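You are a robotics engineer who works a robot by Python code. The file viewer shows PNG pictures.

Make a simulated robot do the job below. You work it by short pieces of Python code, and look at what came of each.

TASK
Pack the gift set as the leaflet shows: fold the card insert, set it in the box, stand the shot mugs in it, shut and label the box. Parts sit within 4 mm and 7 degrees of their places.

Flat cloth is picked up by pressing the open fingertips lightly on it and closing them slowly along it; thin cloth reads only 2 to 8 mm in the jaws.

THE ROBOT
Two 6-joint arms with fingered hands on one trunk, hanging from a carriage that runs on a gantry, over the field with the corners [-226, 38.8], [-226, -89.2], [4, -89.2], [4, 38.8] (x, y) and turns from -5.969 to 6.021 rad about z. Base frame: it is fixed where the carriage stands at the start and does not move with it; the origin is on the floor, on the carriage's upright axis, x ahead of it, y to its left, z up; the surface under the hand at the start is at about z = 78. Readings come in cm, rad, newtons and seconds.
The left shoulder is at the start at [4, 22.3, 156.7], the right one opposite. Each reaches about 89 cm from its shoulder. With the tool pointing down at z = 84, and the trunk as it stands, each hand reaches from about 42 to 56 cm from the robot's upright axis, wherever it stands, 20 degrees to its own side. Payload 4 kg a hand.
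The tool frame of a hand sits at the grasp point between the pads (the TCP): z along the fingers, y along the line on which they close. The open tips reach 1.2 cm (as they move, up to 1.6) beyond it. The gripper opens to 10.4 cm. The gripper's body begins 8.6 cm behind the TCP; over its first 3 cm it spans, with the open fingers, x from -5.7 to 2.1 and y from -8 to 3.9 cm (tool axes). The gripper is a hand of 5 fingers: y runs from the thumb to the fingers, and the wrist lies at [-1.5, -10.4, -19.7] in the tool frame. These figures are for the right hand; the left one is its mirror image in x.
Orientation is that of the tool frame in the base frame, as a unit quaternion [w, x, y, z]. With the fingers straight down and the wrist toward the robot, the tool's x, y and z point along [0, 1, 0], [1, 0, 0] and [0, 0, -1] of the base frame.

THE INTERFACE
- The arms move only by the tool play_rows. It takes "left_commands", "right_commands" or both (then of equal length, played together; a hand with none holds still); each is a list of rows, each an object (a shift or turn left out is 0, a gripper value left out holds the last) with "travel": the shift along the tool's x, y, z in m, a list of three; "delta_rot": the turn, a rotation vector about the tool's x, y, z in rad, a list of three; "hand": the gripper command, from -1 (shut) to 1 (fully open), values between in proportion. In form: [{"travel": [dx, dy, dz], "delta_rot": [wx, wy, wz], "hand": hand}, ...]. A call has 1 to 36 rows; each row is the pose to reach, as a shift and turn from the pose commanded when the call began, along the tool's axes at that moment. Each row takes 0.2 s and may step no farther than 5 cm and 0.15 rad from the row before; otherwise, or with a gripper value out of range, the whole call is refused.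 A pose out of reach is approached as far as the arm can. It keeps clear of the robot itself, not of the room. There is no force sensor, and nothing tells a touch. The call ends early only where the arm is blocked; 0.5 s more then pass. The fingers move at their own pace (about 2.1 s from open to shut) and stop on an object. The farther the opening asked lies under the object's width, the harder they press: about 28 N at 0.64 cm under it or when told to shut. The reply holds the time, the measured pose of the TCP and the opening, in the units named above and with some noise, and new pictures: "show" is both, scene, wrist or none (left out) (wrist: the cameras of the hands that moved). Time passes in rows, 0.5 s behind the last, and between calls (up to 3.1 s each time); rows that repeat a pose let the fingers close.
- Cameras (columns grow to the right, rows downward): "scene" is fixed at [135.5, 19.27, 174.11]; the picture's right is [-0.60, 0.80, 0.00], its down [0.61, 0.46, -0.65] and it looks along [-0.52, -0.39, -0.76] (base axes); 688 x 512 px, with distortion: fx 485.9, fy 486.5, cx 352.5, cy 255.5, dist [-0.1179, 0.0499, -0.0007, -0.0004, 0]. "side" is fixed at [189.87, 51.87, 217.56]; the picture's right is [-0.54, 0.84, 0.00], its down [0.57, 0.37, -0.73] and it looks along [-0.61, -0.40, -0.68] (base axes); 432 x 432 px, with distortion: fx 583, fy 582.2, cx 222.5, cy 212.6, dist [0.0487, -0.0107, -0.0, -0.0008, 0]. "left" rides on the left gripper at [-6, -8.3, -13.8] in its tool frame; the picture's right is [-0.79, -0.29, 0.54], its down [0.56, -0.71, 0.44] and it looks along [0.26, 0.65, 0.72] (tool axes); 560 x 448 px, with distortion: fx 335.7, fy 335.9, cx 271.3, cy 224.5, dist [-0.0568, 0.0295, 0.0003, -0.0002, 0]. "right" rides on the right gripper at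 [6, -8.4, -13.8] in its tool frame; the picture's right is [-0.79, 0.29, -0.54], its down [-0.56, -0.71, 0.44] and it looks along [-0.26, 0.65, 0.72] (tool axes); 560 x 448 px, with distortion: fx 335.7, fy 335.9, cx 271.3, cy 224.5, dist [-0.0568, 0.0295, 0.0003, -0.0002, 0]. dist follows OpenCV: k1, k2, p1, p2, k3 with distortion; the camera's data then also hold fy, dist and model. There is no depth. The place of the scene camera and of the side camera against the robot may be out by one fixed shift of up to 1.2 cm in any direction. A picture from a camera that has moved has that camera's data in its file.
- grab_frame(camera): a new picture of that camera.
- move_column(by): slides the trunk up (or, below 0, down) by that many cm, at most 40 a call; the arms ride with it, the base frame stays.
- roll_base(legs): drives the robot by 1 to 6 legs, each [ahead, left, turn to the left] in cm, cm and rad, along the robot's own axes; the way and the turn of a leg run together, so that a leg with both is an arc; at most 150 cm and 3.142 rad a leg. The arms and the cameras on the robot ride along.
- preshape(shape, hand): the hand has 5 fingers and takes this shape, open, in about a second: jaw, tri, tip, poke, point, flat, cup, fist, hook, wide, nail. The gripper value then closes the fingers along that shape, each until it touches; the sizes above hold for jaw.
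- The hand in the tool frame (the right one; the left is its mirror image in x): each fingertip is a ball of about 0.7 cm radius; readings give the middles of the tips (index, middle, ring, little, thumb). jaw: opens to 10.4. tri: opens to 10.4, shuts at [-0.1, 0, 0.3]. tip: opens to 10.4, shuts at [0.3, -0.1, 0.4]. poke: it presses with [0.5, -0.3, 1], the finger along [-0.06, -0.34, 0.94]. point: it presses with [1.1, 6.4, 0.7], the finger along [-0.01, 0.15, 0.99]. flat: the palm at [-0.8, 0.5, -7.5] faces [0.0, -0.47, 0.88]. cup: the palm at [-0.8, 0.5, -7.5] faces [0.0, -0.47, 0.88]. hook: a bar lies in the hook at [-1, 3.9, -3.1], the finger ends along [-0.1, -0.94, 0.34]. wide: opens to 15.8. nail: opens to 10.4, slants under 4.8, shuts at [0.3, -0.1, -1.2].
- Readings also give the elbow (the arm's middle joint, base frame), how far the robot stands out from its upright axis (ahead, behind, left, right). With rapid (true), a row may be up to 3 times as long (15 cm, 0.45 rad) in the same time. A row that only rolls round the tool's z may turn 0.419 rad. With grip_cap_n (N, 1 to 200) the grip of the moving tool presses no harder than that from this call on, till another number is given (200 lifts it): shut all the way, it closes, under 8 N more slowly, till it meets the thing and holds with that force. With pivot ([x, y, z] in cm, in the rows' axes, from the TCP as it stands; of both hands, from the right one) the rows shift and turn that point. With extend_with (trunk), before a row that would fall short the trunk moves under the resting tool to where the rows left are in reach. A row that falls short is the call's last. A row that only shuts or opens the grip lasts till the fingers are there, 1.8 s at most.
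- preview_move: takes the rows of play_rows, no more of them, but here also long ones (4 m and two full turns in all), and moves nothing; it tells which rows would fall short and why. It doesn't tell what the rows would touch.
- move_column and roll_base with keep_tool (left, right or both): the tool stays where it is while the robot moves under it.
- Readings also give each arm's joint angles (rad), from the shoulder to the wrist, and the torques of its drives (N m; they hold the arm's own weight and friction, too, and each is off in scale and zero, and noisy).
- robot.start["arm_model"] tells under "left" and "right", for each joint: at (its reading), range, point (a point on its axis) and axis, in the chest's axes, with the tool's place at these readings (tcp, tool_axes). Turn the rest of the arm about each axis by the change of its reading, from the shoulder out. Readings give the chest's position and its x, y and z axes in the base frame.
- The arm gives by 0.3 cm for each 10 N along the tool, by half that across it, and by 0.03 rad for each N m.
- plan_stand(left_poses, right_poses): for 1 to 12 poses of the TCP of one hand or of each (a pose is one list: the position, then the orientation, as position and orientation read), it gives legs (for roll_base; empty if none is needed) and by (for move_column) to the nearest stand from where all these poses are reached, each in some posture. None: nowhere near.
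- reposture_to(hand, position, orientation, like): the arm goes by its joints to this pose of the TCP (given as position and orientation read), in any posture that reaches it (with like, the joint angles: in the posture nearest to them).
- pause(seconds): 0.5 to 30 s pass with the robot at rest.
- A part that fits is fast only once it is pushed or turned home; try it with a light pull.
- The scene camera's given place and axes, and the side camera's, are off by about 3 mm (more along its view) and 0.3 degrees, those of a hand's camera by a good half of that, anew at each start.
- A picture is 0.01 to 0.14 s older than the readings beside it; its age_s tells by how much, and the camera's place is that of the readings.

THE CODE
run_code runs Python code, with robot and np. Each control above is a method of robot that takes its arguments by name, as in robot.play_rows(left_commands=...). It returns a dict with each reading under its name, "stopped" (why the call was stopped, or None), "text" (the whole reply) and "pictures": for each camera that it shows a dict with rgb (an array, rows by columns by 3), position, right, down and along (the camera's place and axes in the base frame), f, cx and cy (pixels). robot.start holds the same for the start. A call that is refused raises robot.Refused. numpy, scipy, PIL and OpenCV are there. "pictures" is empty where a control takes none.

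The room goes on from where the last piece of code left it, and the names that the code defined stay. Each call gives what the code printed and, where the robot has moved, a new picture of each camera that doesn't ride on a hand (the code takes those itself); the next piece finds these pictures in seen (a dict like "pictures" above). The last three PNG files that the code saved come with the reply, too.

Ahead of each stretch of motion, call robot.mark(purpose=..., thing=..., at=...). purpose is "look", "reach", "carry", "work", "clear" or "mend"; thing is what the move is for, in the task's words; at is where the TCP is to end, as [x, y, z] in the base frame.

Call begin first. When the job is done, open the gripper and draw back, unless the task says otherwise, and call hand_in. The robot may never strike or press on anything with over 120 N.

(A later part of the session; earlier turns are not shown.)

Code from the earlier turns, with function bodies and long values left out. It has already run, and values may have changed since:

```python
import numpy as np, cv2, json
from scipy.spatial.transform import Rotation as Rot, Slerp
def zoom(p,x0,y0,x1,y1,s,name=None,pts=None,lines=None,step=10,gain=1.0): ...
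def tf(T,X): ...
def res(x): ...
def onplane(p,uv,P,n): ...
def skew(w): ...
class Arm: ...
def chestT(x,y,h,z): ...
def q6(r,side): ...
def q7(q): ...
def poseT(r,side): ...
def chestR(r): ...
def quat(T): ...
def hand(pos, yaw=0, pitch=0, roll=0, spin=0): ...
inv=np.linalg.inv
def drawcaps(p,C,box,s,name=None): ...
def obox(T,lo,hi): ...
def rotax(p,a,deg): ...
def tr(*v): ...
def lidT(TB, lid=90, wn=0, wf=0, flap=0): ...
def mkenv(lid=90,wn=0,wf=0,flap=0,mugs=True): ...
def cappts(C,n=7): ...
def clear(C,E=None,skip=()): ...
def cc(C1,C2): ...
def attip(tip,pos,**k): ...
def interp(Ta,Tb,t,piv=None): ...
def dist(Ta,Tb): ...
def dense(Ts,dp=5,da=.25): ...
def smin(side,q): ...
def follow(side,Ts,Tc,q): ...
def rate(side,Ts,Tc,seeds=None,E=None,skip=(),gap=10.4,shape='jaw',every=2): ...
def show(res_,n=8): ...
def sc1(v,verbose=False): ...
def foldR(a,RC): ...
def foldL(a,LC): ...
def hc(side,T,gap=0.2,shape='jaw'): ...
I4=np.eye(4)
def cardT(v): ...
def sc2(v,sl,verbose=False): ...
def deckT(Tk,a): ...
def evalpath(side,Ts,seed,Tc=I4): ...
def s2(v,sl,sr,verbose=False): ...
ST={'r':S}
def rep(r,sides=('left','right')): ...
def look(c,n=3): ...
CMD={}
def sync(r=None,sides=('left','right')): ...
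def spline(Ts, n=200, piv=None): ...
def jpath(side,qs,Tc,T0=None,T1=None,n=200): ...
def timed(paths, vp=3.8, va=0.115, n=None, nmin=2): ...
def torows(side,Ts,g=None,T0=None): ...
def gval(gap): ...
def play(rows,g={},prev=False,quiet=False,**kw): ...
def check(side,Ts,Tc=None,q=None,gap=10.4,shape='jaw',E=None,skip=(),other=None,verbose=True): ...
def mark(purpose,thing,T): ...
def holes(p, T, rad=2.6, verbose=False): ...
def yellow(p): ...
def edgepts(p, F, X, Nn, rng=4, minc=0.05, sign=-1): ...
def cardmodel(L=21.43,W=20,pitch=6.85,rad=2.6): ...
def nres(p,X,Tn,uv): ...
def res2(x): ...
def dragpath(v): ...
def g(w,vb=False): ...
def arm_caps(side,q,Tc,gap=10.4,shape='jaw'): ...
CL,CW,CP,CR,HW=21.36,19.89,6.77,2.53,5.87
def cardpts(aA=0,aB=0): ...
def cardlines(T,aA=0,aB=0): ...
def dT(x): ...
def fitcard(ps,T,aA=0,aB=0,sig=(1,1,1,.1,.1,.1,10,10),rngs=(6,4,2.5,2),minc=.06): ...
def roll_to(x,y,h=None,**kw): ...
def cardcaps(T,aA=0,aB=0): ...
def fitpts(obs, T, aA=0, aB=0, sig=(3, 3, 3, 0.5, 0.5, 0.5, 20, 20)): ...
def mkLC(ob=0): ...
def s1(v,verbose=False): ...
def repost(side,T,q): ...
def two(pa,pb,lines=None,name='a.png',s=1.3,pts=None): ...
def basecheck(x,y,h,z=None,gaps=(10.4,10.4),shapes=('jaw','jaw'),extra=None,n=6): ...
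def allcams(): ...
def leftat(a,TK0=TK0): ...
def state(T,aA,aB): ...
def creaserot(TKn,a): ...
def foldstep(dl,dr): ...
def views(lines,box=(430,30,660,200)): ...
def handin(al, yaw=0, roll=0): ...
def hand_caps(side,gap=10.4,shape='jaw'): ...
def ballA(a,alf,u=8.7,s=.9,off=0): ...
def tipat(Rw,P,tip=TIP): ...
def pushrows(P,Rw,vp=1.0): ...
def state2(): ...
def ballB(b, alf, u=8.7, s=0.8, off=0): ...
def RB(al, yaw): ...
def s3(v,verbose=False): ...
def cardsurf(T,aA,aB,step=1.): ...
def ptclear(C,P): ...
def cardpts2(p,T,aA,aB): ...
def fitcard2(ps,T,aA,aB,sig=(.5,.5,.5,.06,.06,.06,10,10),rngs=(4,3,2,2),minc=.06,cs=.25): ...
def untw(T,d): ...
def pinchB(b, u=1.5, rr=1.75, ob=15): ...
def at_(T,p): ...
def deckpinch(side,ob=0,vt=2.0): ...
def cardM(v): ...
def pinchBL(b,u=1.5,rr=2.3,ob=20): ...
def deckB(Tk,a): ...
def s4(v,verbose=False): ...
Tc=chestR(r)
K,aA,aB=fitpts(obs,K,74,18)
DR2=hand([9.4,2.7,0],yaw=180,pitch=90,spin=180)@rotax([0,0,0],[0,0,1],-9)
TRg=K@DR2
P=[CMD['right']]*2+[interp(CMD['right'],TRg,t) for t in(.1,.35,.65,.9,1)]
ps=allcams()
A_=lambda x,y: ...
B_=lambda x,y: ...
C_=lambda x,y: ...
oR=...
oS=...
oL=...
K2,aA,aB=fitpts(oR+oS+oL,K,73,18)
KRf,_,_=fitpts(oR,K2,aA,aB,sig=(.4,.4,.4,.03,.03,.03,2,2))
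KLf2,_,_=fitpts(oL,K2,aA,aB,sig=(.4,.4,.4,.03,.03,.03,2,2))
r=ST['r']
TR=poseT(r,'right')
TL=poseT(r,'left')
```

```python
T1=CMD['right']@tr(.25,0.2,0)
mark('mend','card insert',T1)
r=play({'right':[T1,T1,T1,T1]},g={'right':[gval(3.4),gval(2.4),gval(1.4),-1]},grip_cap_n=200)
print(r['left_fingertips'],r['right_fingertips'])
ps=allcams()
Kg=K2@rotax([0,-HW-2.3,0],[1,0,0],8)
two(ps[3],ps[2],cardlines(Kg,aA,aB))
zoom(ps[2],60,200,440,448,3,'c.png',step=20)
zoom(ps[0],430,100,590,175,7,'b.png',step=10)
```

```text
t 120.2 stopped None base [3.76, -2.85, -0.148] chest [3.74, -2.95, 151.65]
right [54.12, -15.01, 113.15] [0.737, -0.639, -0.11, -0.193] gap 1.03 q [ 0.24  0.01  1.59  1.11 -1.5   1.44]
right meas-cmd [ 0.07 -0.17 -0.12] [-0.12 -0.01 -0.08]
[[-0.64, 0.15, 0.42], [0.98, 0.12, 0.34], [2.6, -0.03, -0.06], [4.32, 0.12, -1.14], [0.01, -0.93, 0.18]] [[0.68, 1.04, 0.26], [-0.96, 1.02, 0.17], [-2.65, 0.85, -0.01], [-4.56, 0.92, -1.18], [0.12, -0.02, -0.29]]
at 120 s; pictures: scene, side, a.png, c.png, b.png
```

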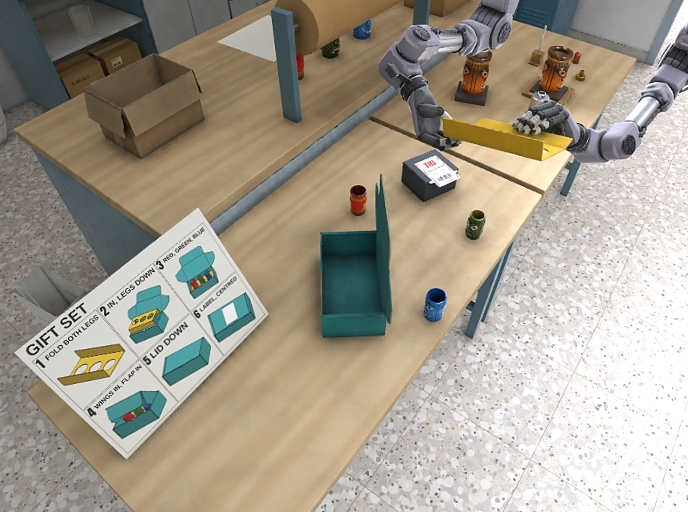

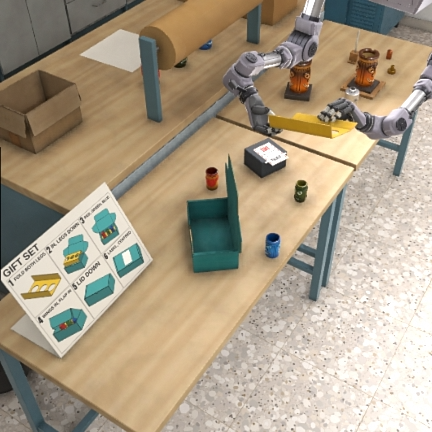

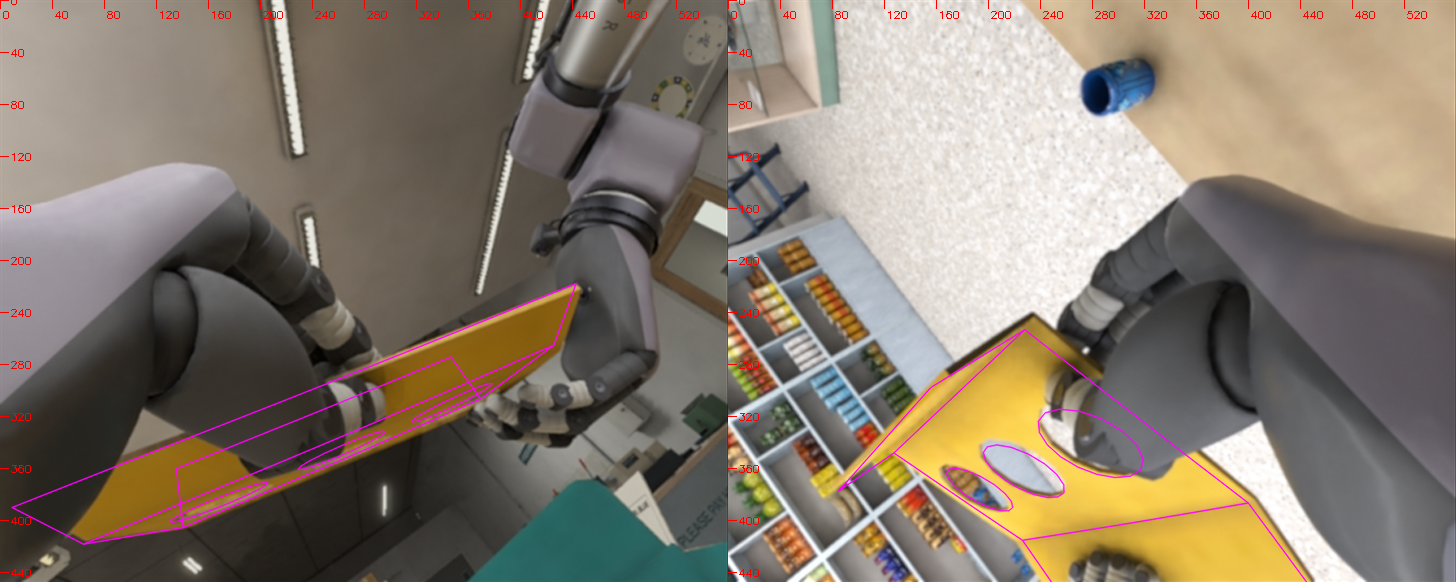

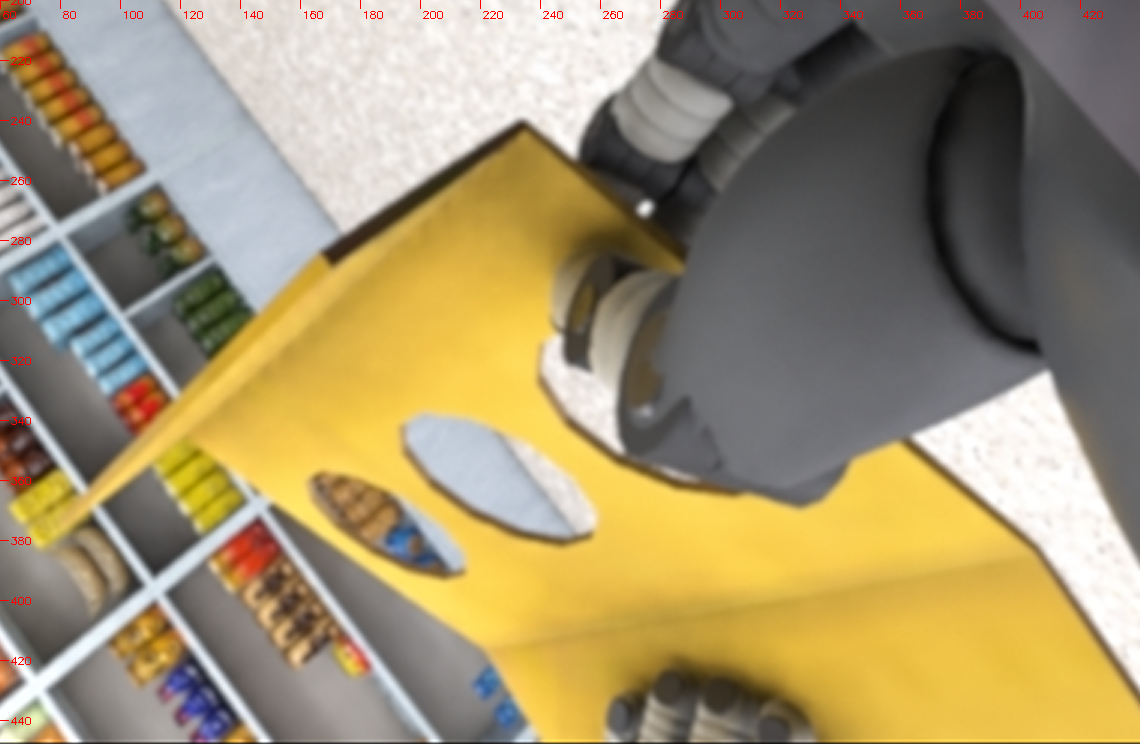

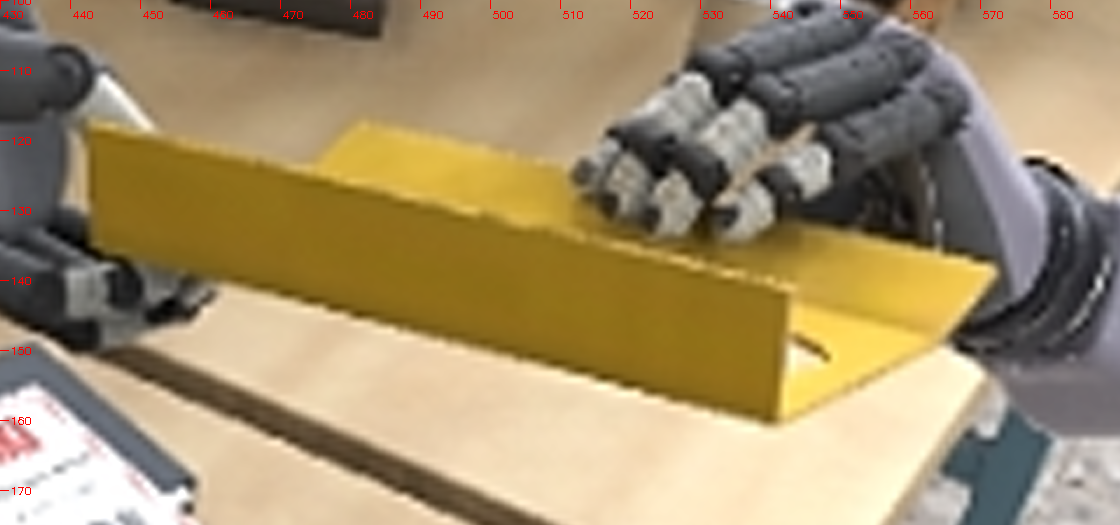

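```python
T1=CMD['right']@tr(0,0.25,0)
mark('mend','card insert',T1)
gs=[1.6,1.6,1.6,1.1,1.1,.7,.7,.35,.35]
r=play({'right':[T1]*(len(gs)+1)},g={'right':[gval(x) for x in gs]+[-1]})
print(r['left_fingertips'],r['right_fingertips'])
ps=allcams()
zoom(ps[3],20,200,500,448,2.4,'a.png',step=20)
zoom(ps[2],60,200,440,448,3,'c.png',step=20)
zoom(ps[0],430,100,590,175,7,'b.png',step=10)
```

```text
t 123.0 stopped None base [3.76, -2.85, -0.148] chest [3.74, -2.95, 151.65]
right [54.11, -14.97, 113.06] [0.737, -0.639, -0.11, -0.193] gap 0.37 q [ 0.25  0.01  1.58  1.11 -1.49  1.43]
right meas-cmd [-0.05 -0.16  0.02] [-0.12 -0.01 -0.08]
[[-0.64, 0.15, 0.42], [0.98, 0.12, 0.34], [2.6, -0.03, -0.06], [4.32, 0.12, -1.14], [0.01, -0.93, 0.18]] [[0.59, 0.92, 0.32], [-1.01, 0.77, 0.35], [-2.7, 0.42, 0.16], [-4.4, 0.49, -1.17], [0.01, -0.33, 0.11]]
at 123 s; pictures: scene, side, a.png, c.png, b.png
```

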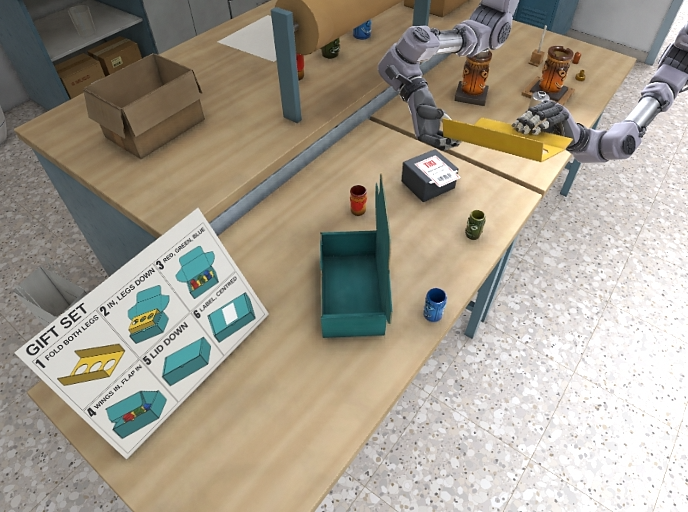

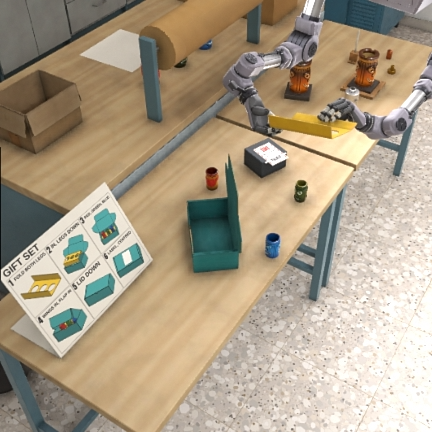

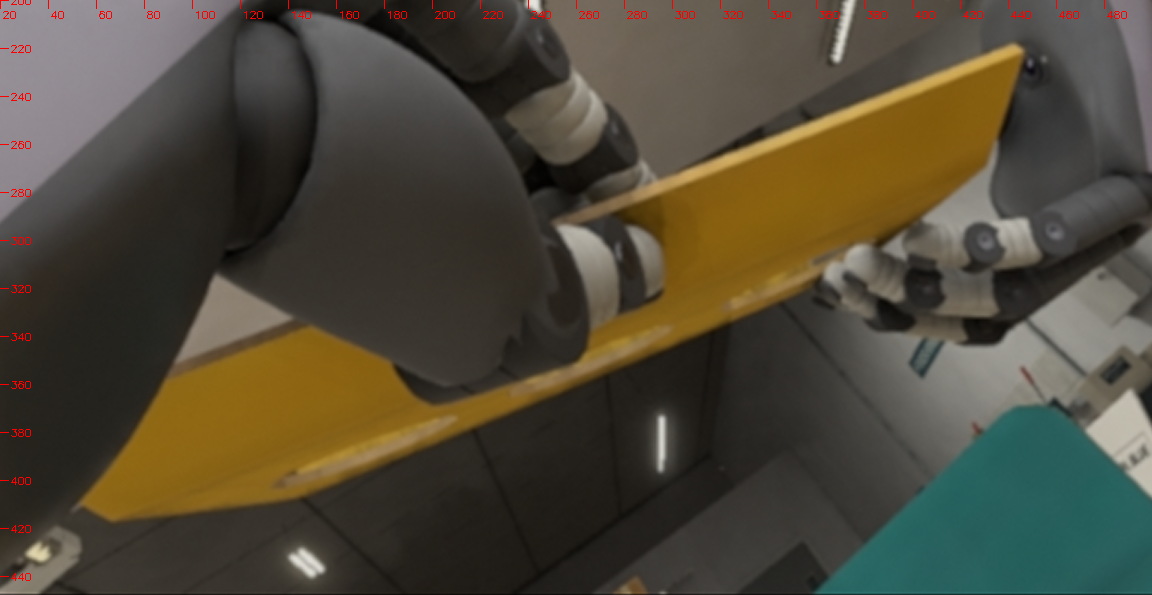

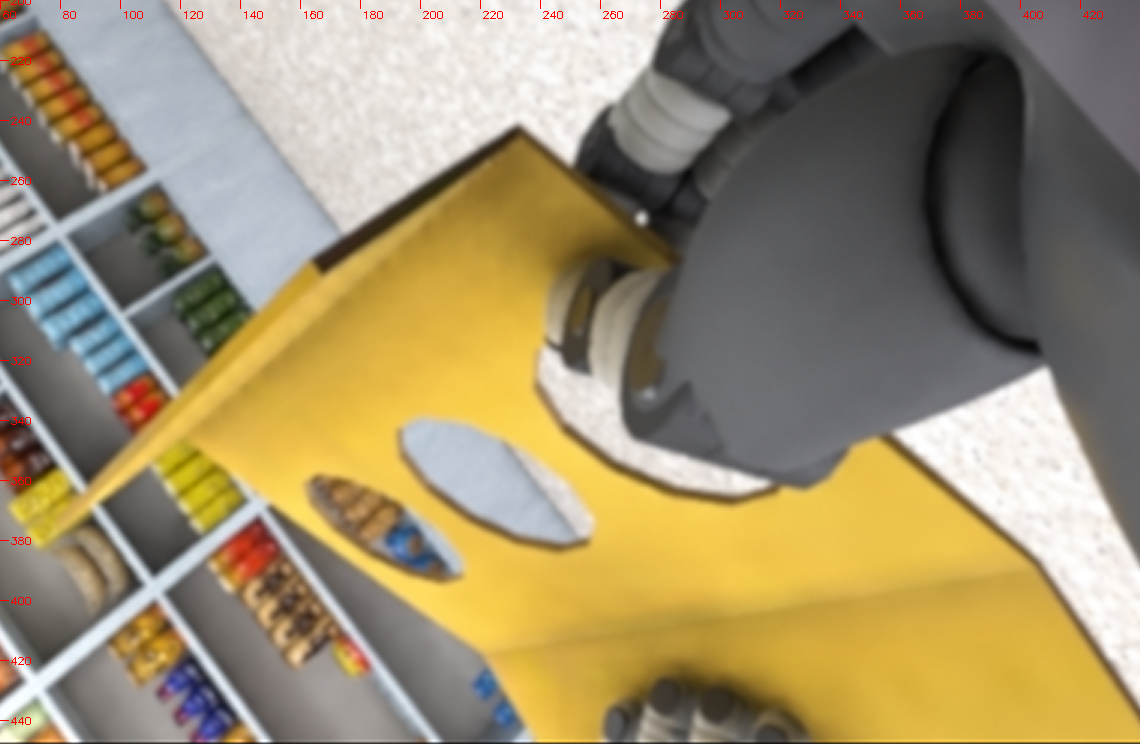

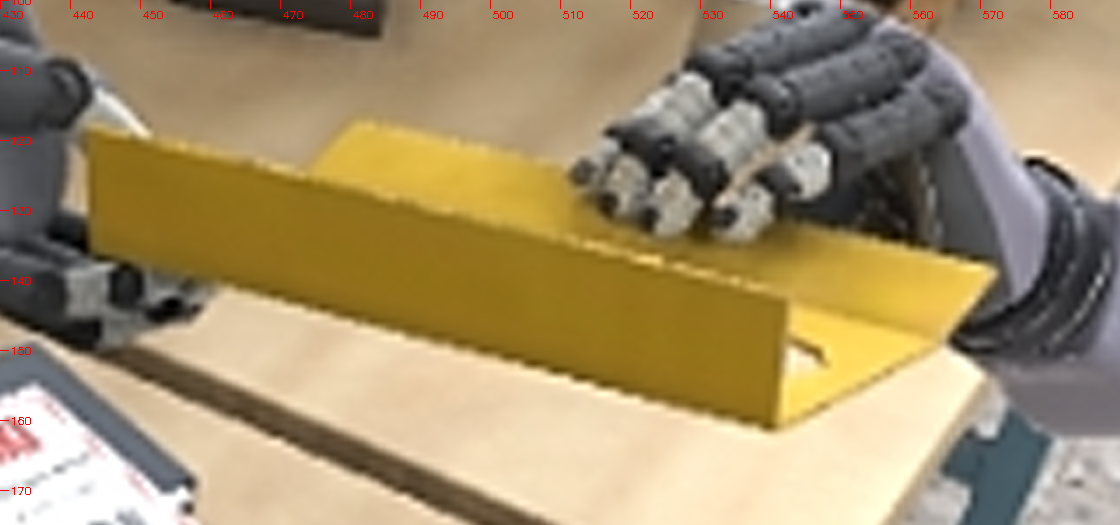

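```python
A_=lambda x,y:np.array([60+x/3,200+y/3]);B_=lambda x,y:np.array([430+x/7,100+y/7]);C_=lambda x,y:np.array([20+x/2.4,200+y/2.4])
oR=[(ps[2],('c',1,1),A_(518,130)),(ps[2],('e',1,1),A_(316,268)),(ps[2],('e',-1,1),A_(58,528)),(ps[2],('c',-1,1),A_(188,438)),(ps[2],('c',1,-1),A_(1043,565)),(ps[2],('c',-1,-1),A_(488,655)),(ps[2],('h',-1),A_(385,528)),(ps[2],('h',0),A_(496,483))]
oS=[(ps[0],('c',1,1),B_(92,243)),(ps[0],('e',1,1),B_(87,126)),(ps[0],('e',-1,1),B_(785,300)),(ps[0],('c',-1,1),B_(777,428)),(ps[0],('c',-1,-1),B_(942,340)),(ps[0],('e',-1,-1),B_(997,269)),(ps[0],('e',1,-1),B_(360,120))]
oL=[(ps[3],('e',1,-1),C_(1020,48)),(ps[3],('c',1,-1),C_(985,168)),(ps[3],('c',-1,-1),C_(112,517)),(ps[3],('c',-1,1),C_(305,495)),(ps[3],('h',0),C_(592,360)),(ps[3],('h',-1),C_(365,452))]
K3,aA,aB=fitpts(oR+oS+oL,Kg,73,20)
KRf,_,_=fitpts(oR,K3,aA,aB,sig=(.4,.4,.4,.03,.03,.03,2,2));KLf2,_,bL=fitpts(oL,K3,aA,aB,sig=(.4,.4,.4,.03,.03,.03,2,2))
r=ST['r'];TR=poseT(r,'right');TL=poseT(r,'left')
for Kx in(K3,KRf):
    print(np.round(inv(Kx)@TR,2));print(np.round(tf(inv(Kx)@TR,r['right_fingertips']),2))
for Kx,b_ in((K3,aB),(KLf2,bL)):
    tp=tf(inv(Kx@rotax([0,-HW,0],[1,0,0],-b_))@TL,r['left_fingertips']);tp[:,1]=-tp[:,1]-HW;print(np.round(tp,2))
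```

```text
pts res [ 1.9  4.  -0.1  0.2  0.3 -0.1  0.4  0.3 -7.2 -1.4 -2.2 -0.5  0.7  0.9 -0.3  1.2  0.3  2.7 -0.2  1.9  0.5  1.4  0.   2.2 -0.8  2.2 -0.5  1.5 -0.8
  1.5 -0.5 -0.1  0.1  0.   1.4 -0.5 -1.2  0.3 -0.  -0.3  1.3 -1.3] legs [71.67 22.39]
pts res [ 2.5 -0.2 -0.9  0.  -0.   0.5  0.  -0.8 -0.8 -0.3 -1.  -0.4  1.1  0.5  0.6  0.8] legs [73.54 22.39]
pts res [-0.2  0.   0.3  0.  -0.1  0.2 -0.4  0.3 -0.4  0.2  1.  -0.9] legs [71.67 21.66]
[[ 0.    0.05 -1.    9.5 ]
 [ 0.99  0.15  0.01  3.14]
 [ 0.15 -0.99 -0.05  0.62]
 [ 0.    0.    0.    1.  ]]
[[ 9.22  3.86 -0.22]
 [ 9.19  2.25 -0.31]
 [ 9.36  0.53 -0.2 ]
 [10.69 -1.15 -0.45]
 [ 9.37  3.1   0.94]]
[[ 0.    0.05 -1.    8.94]
 [ 0.99  0.15  0.01  2.97]
 [ 0.15 -0.99 -0.04  0.38]
 [ 0.    0.    0.    1.  ]]
[[ 8.66  3.69 -0.45]
 [ 8.62  2.09 -0.54]
 [ 8.79  0.36 -0.44]
 [10.11 -1.32 -0.7 ]
 [ 8.82  2.93  0.71]]
[[ 2.05  3.04  0.59]
 [ 0.59  2.34  0.74]
 [-1.02  1.91  0.75]
 [-3.04  2.06  1.  ]
 [ 1.3   2.81 -0.42]]
[[ 2.2   2.95  0.68]
 [ 0.73  2.27  0.81]
 [-0.89  1.85  0.8 ]
 [-2.9   2.02  1.04]
 [ 1.45  2.73 -0.34]]
at 123 s; pictures: none, as the robot has not moved
```

```python
def legB(K,b): return K@rotax([0,-HW,0],[1,0,0],-b)
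def stateB(K,b):
    r=ST['r'];TR=poseT(r,'right');TL=poseT(r,'left')
    D=inv(legB(K,b))@TL;print('b %.1f'%b,'left hand turn vs leg',np.round(np.degrees(Rot.from_matrix(D[:3,:3]@(inv(legB(I4,18))@pinchBL(18,rr=2.7,ob=28)@rotax([0,0,0],[0,0,1],7))[:3,:3].T).as_rotvec()),1))
    tp=tf(D,r['left_fingertips']);tp[:,1]=-tp[:,1]-HW;print(' left tips (u,r,n)',np.round(tp,2).tolist())
    D=inv(K)@TR;print(' right hand turn vs deck',np.round(np.degrees(Rot.from_matrix(D[:3,:3]@DR2[:3,:3].T).as_rotvec()),1),'tips',np.round(tf(D,r['right_fingertips']),2).tolist())
stateB(K3,aB)
def foldB(K,b,tau,db,n=60):
    # world motion of the deck: leg tilts by tau about the left pinch, crease closes by db
    out=[]
    for t in np.linspace(0,1,n):
        Lg=legB(K,b)@rotax([0,-HW-2.5,0],[1,0,0],tau*t)
        out.append(Lg@rotax([0,-HW,0],[1,0,0],b+db*t))
    return out
Ks=foldB(K3,aB,14,31);G=inv(K3)@CMD['right']
rows=timed({'right':[k_@G for k_ in Ks]},va=.085)
Q=check('right',rows['right'],gap=.2,other=arm_caps('left',q6(ST['r'],'left'),Tc,.2))
mark('work','card insert',rows['right'][-1])
r=play(rows)
print(r['left_fingertips'],r['right_fingertips'])
Kp=Ks[-1];bp=aB+31
ps=allcams();views(cardlines(Kp,aA,bp),box=(400,30,630,200))
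```

```text
b 22.4 left hand turn vs leg [ 4.1 -2.6 -1. ]
 left tips (u,r,n) [[2.05, 3.04, 0.59], [0.59, 2.34, 0.74], [-1.02, 1.91, 0.75], [-3.04, 2.06, 1.0], [1.3, 2.81, -0.42]]
 right hand turn vs deck [-0.6 -2.9 -0.5] tips [[9.22, 3.86, -0.22], [9.19, 2.25, -0.31], [9.36, 0.53, -0.2], [10.69, -1.15, -0.45], [9.37, 3.1, 0.94]]
right n 12 ikerr 0.01 margin 0.41 smin 7.3 maxstep 0.08 clear (10.9, 'f0', 'flap', 0) other (9.3, 'f3', 'f0', 10) qend [-0.05  0.08  1.9   1.4  -1.04  0.78]
t 125.7 stopped None base [3.76, -2.85, -0.148] chest [3.74, -2.95, 151.65]
right [49.5, -15.87, 118.68] [0.609, -0.546, -0.33, -0.473] gap 0.24 q [-0.04  0.08  1.91  1.4  -1.03  0.79]
right meas-cmd [ 0.08 -0.19  0.03] [-0.06  0.14 -0.37]
[[-0.52, 0.02, 0.32], [0.98, 0.12, 0.34], [2.63, 0.14, 0.03], [4.32, 0.12, -1.14], [0.09, -1.22, 0.24]] [[0.52, 0.84, 0.48], [-1.05, 0.56, 0.29], [-2.58, 0.33, 0.08], [-4.4, 0.49, -1.17], [0.07, -0.38, 0.07]]
at 126 s; pictures: scene, side, a.png, b.png
```

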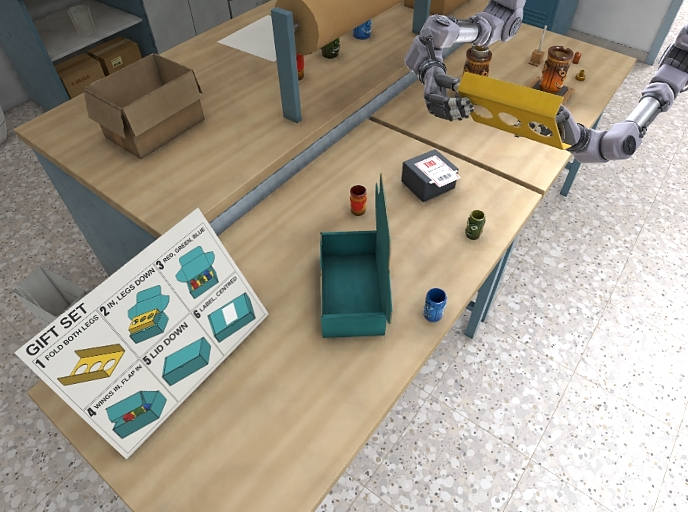

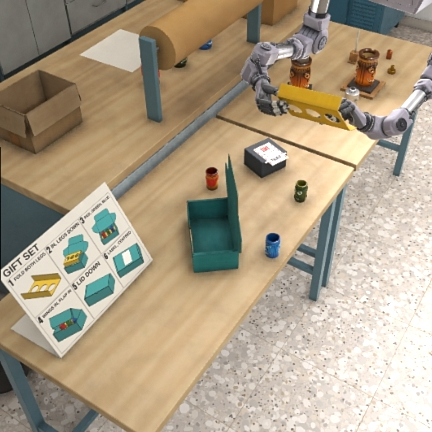

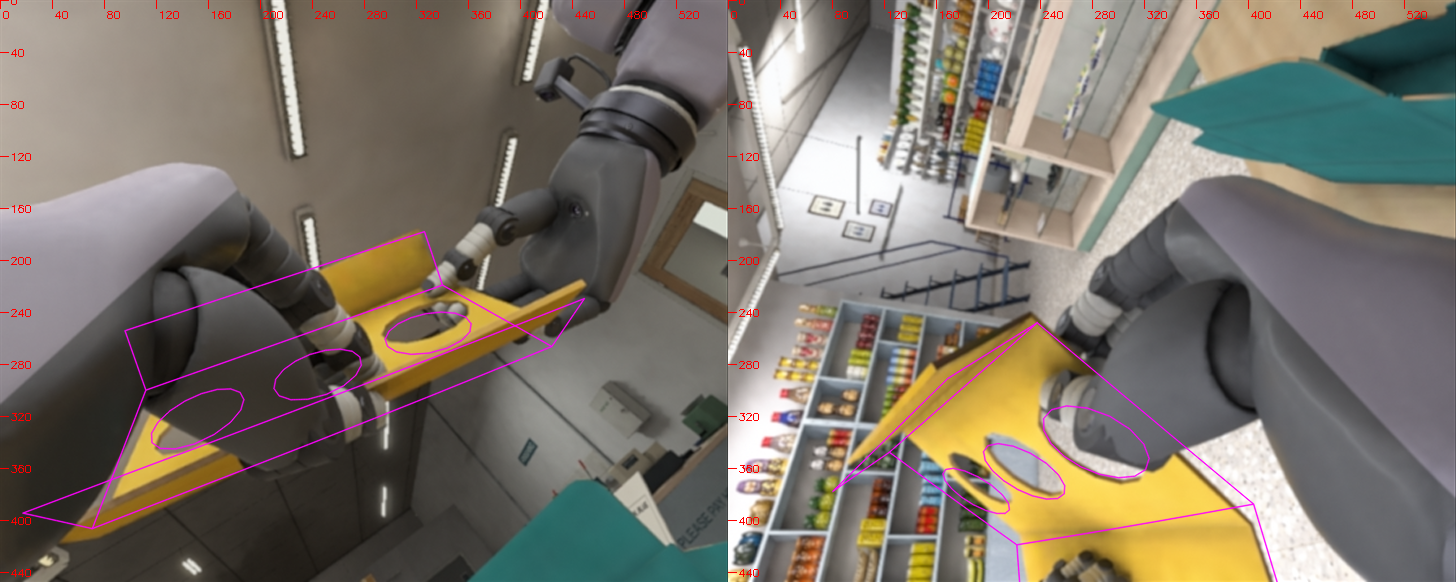

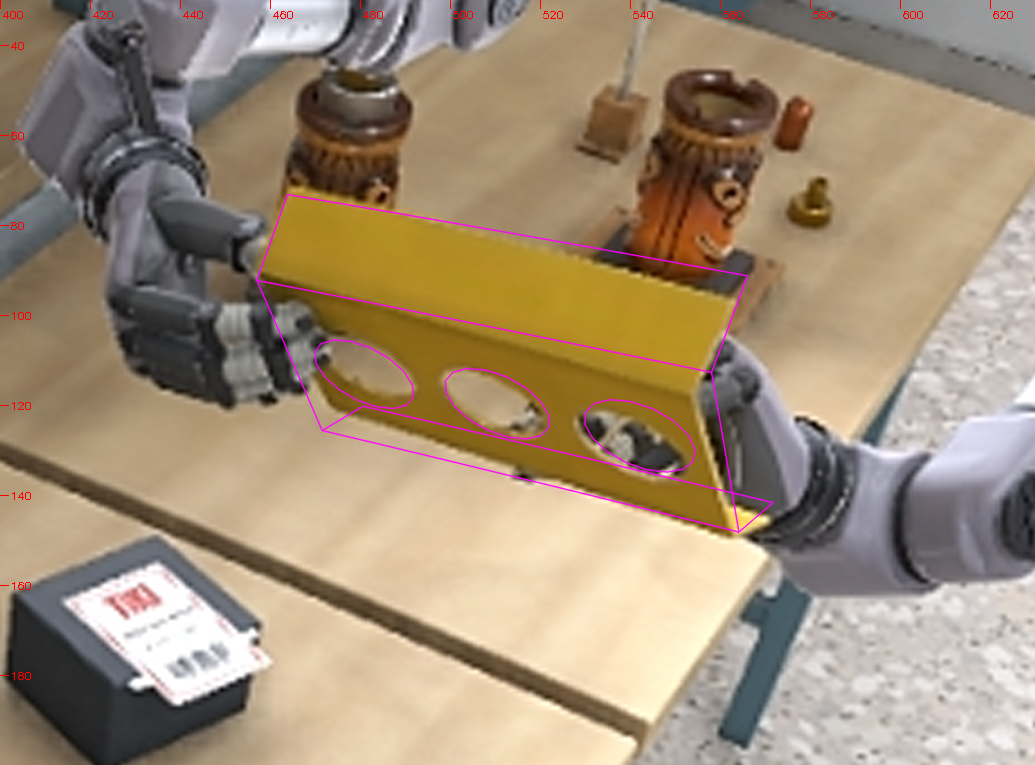

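```python
zoom(ps[3],20,160,500,448,2.4,'a.png',step=20)
zoom(ps[2],60,220,440,448,3,'c.png',step=20)
zoom(ps[0],440,60,590,160,7,'b.png',step=10)
```

```text
at 126 s; pictures: a.png, c.png, b.png
```

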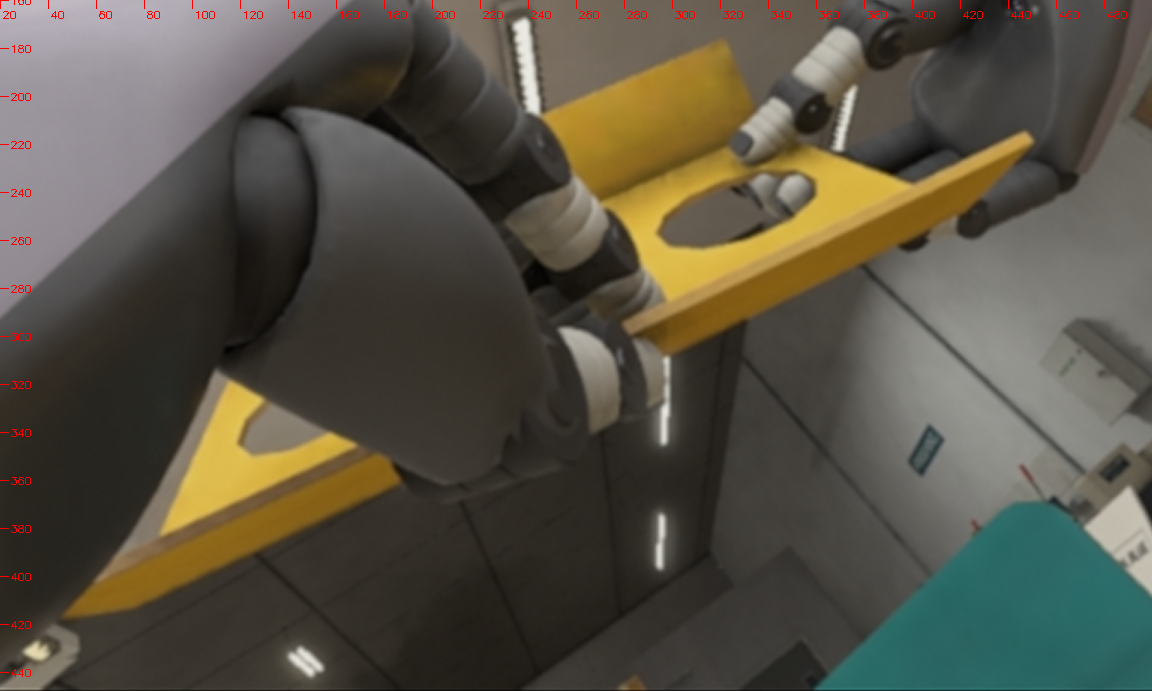

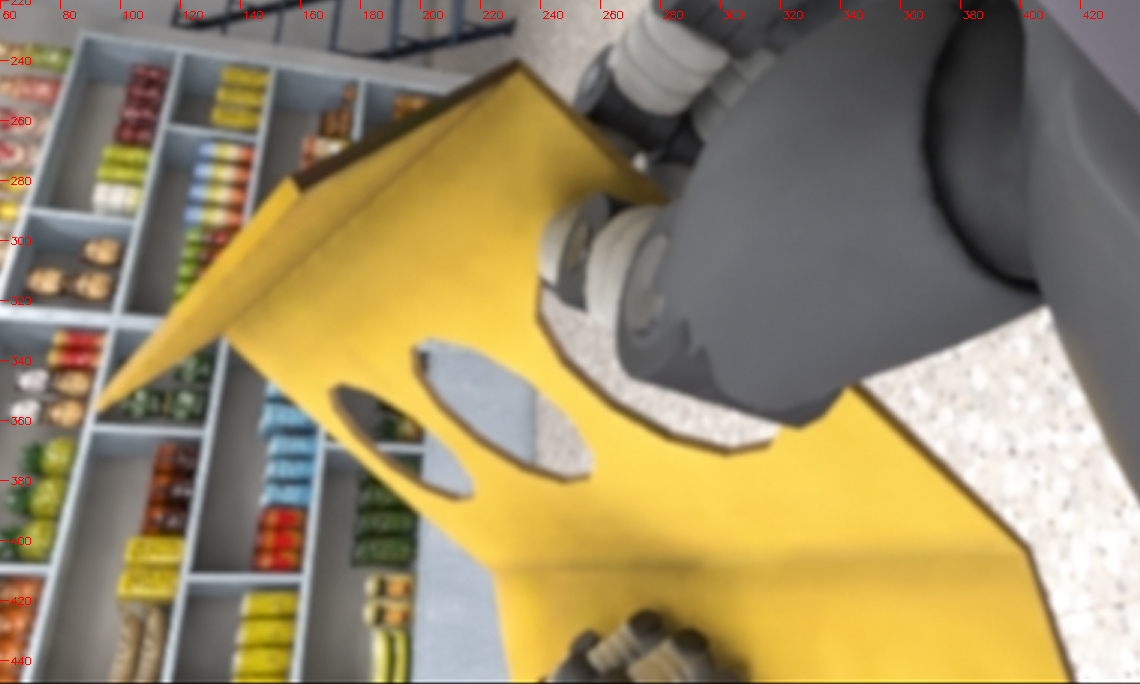

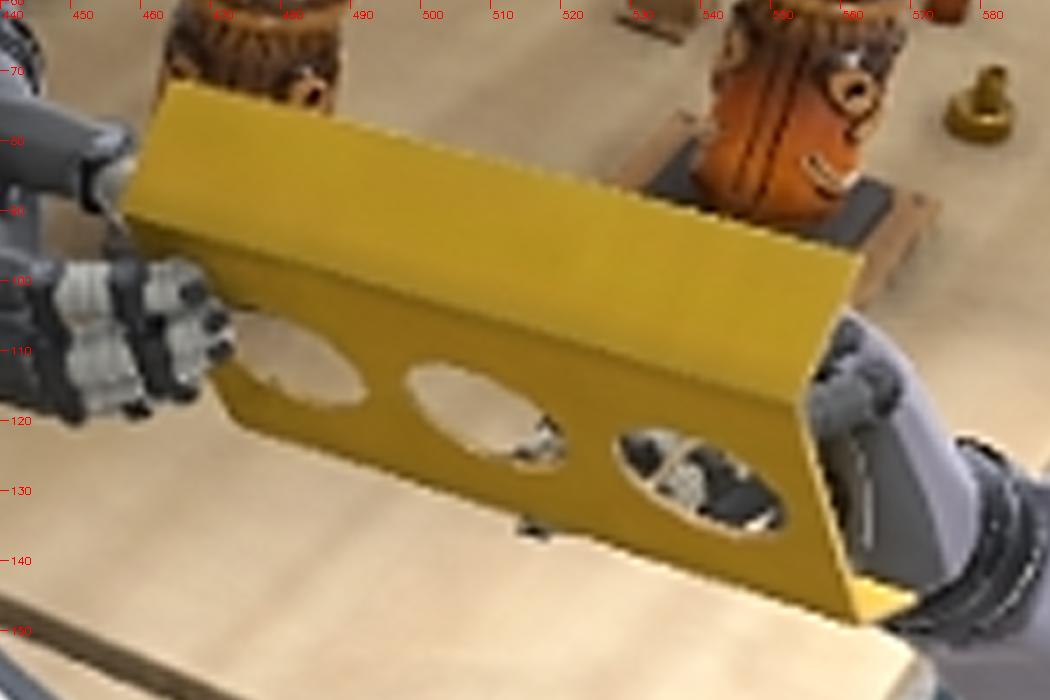

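```python
A_=lambda x,y:np.array([60+x/3,220+y/3]);B_=lambda x,y:np.array([440+x/7,60+y/7]);C_=lambda x,y:np.array([20+x/2.4,160+y/2.4])
oR=[(ps[2],('c',1,1),A_(518,65)),(ps[2],('e',1,1),A_(295,184)),(ps[2],('e',-1,1),A_(97,412)),(ps[2],('c',-1,1),A_(222,335)),(ps[2],('c',1,-1),A_(1029,550)),(ps[2],('c',-1,-1),A_(493,566)),(ps[2],('h',-1),A_(401,441)),(ps[2],('h',0),A_(502,411))]
oS=[(ps[0],('c',1,1),B_(120,212)),(ps[0],('e',1,1),B_(172,78)),(ps[0],('e',-1,1),B_(864,258)),(ps[0],('c',-1,1),B_(800,403)),(ps[0],('c',-1,-1),B_(860,622)),(ps[0],('c',1,-1),B_(236,425)),(ps[0],('h',0),B_(486,416)),(ps[0],('h',-1),B_(700,481))]
oL=[(ps[3],('e',1,-1),C_(1029,137)),(ps[3],('e',1,1),C_(723,41)),(ps[3],('c',-1,-1),C_(135,600)),(ps[3],('h',1),C_(738,210))]
K4,aA,aB=fitpts(oR+oS+oL,Kp,72,50)
stateB(K4,aB)
views(cardlines(K4,aA,aB),box=(400,30,630,200))
```

```text
pts res [ 0.6  0.8 -1.3  0.8 -0.7  0.   0.5  0.1 -3.7 -0.3 -0.5  3.5  0.4  1.2 -0.5  0.5 -1.1  0.7 -0.9  0.6 -0.8  0.8 -1.   1.7 -0.9  0.7 -1.  -0.3 -0.7
  0.4 -0.7  0.6 -0.5  0.4  1.   1.3  4.  -0.7  0.1  2.1] legs [73.66 39.72]
b 39.7 left hand turn vs leg [-18.    0.4   2.5]
 left tips (u,r,n) [[1.74, 2.85, 0.46], [0.42, 2.14, 0.53], [-1.19, 1.67, 0.61], [-3.21, 1.93, 0.88], [1.03, 2.97, -0.72]]
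 right hand turn vs deck [ 4.6  1.3 -1. ] tips [[8.92, 3.6, -0.36], [9.08, 2.01, -0.46], [9.27, 0.47, -0.6], [10.47, -1.29, -1.22], [9.35, 2.87, 0.71]]
at 126 s; pictures: a.png, b.png
```

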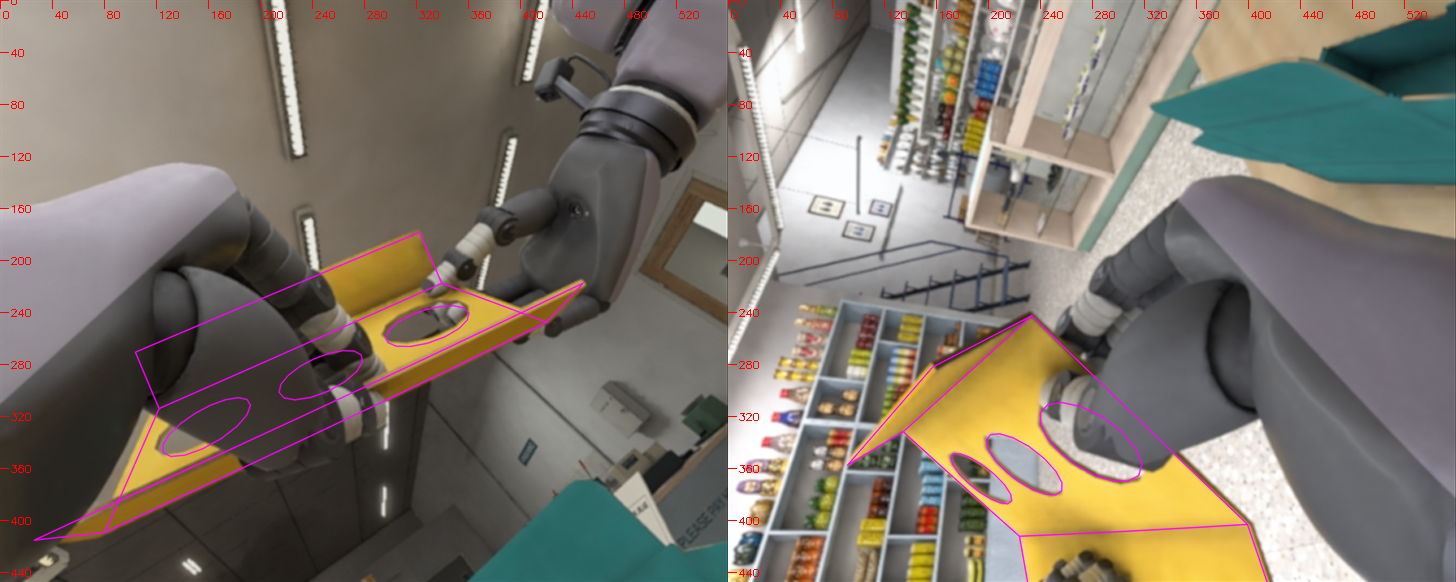

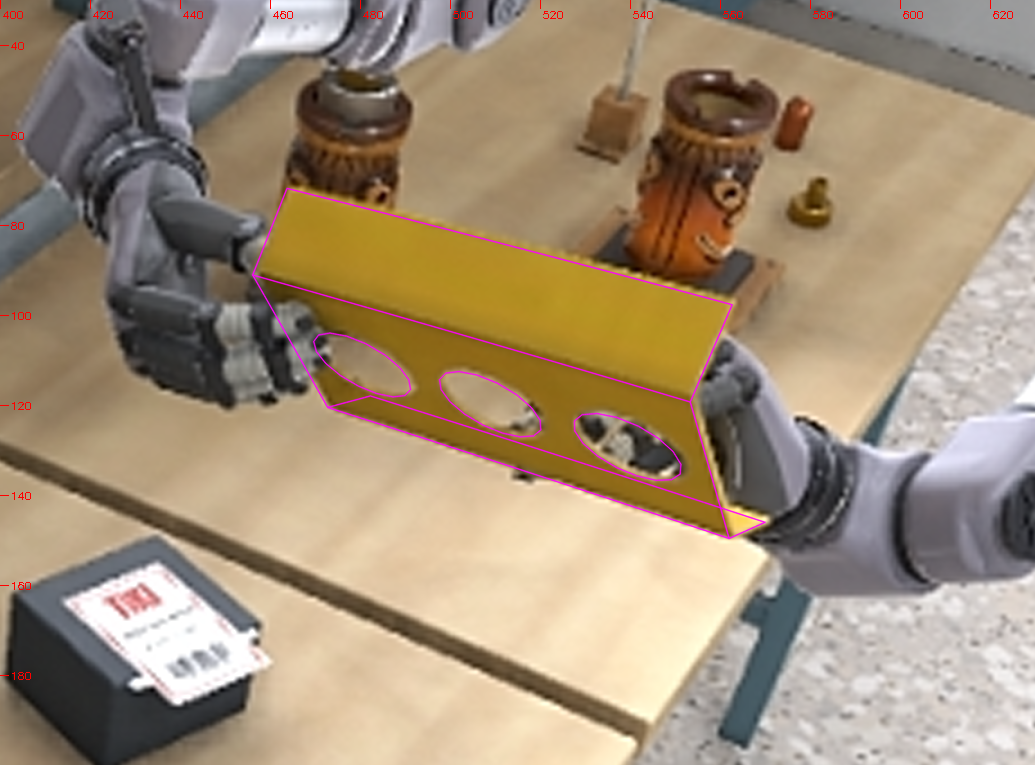

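```python
Ks=foldB(K4,aB,4,42);G=inv(K4)@CMD['right']
rows=timed({'right':[k_@G for k_ in Ks]},va=.085)
Q=check('right',rows['right'],gap=.2,other=arm_caps('left',q6(ST['r'],'left'),Tc,.2))
print(ptclear(hc('left',poseT(ST['r'],'left')),cardsurf(Ks[-1],aA,aB+42)[np.array([ (tf(inv(Ks[-1]),p)[1]>-HW+.1) for p in cardsurf(Ks[-1],aA,aB+42)])]))
mark('work','card insert',rows['right'][-1])
r=play(rows)
print(r['left_fingertips'],r['right_fingertips'])
Kp=Ks[-1];bp=aB+42
ps=allcams()
zoom(ps[3],20,100,500,448,2.4,'a.png',step=20,lines=cardlines(Kp,aA,bp))
zoom(ps[2],60,220,440,448,3,'c.png',step=20,lines=cardlines(Kp,aA,bp))
zoom(ps[0],450,40,600,150,7,'b.png',step=10,lines=cardlines(Kp,aA,bp))
```

```text
right n 12 ikerr 0.01 margin 0.48 smin 6.4 maxstep 0.13 clear (12.6, 'elbow', 'tiki', 10) other (8.2, 'f2', 'f0', 11) qend [-0.17  0.18  1.8   2.19 -0.99 -0.46]
(0.7, 'f2')
t 128.6 stopped None base [3.76, -2.85, -0.148] chest [3.75, -2.95, 151.65]
right [42.61, -15.14, 119.85] [-0.377, 0.371, 0.526, 0.666] gap 0.22 q [-0.16  0.18  1.79  2.2  -0.98 -0.47]
right meas-cmd [-0.1  -0.11 -0.04] [ 0.2  -0.06 -0.28]
[[-0.52, 0.02, 0.32], [0.98, 0.12, 0.34], [2.58, 0.01, 0.08], [4.32, 0.12, -1.14], [0.01, -1.19, 0.17]] [[0.52, 0.84, 0.48], [-1.05, 0.56, 0.29], [-2.58, 0.33, 0.08], [-4.4, 0.49, -1.17], [0.07, -0.38, 0.07]]
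at 129 s; pictures: scene, side, a.png, c.png, b.png
```

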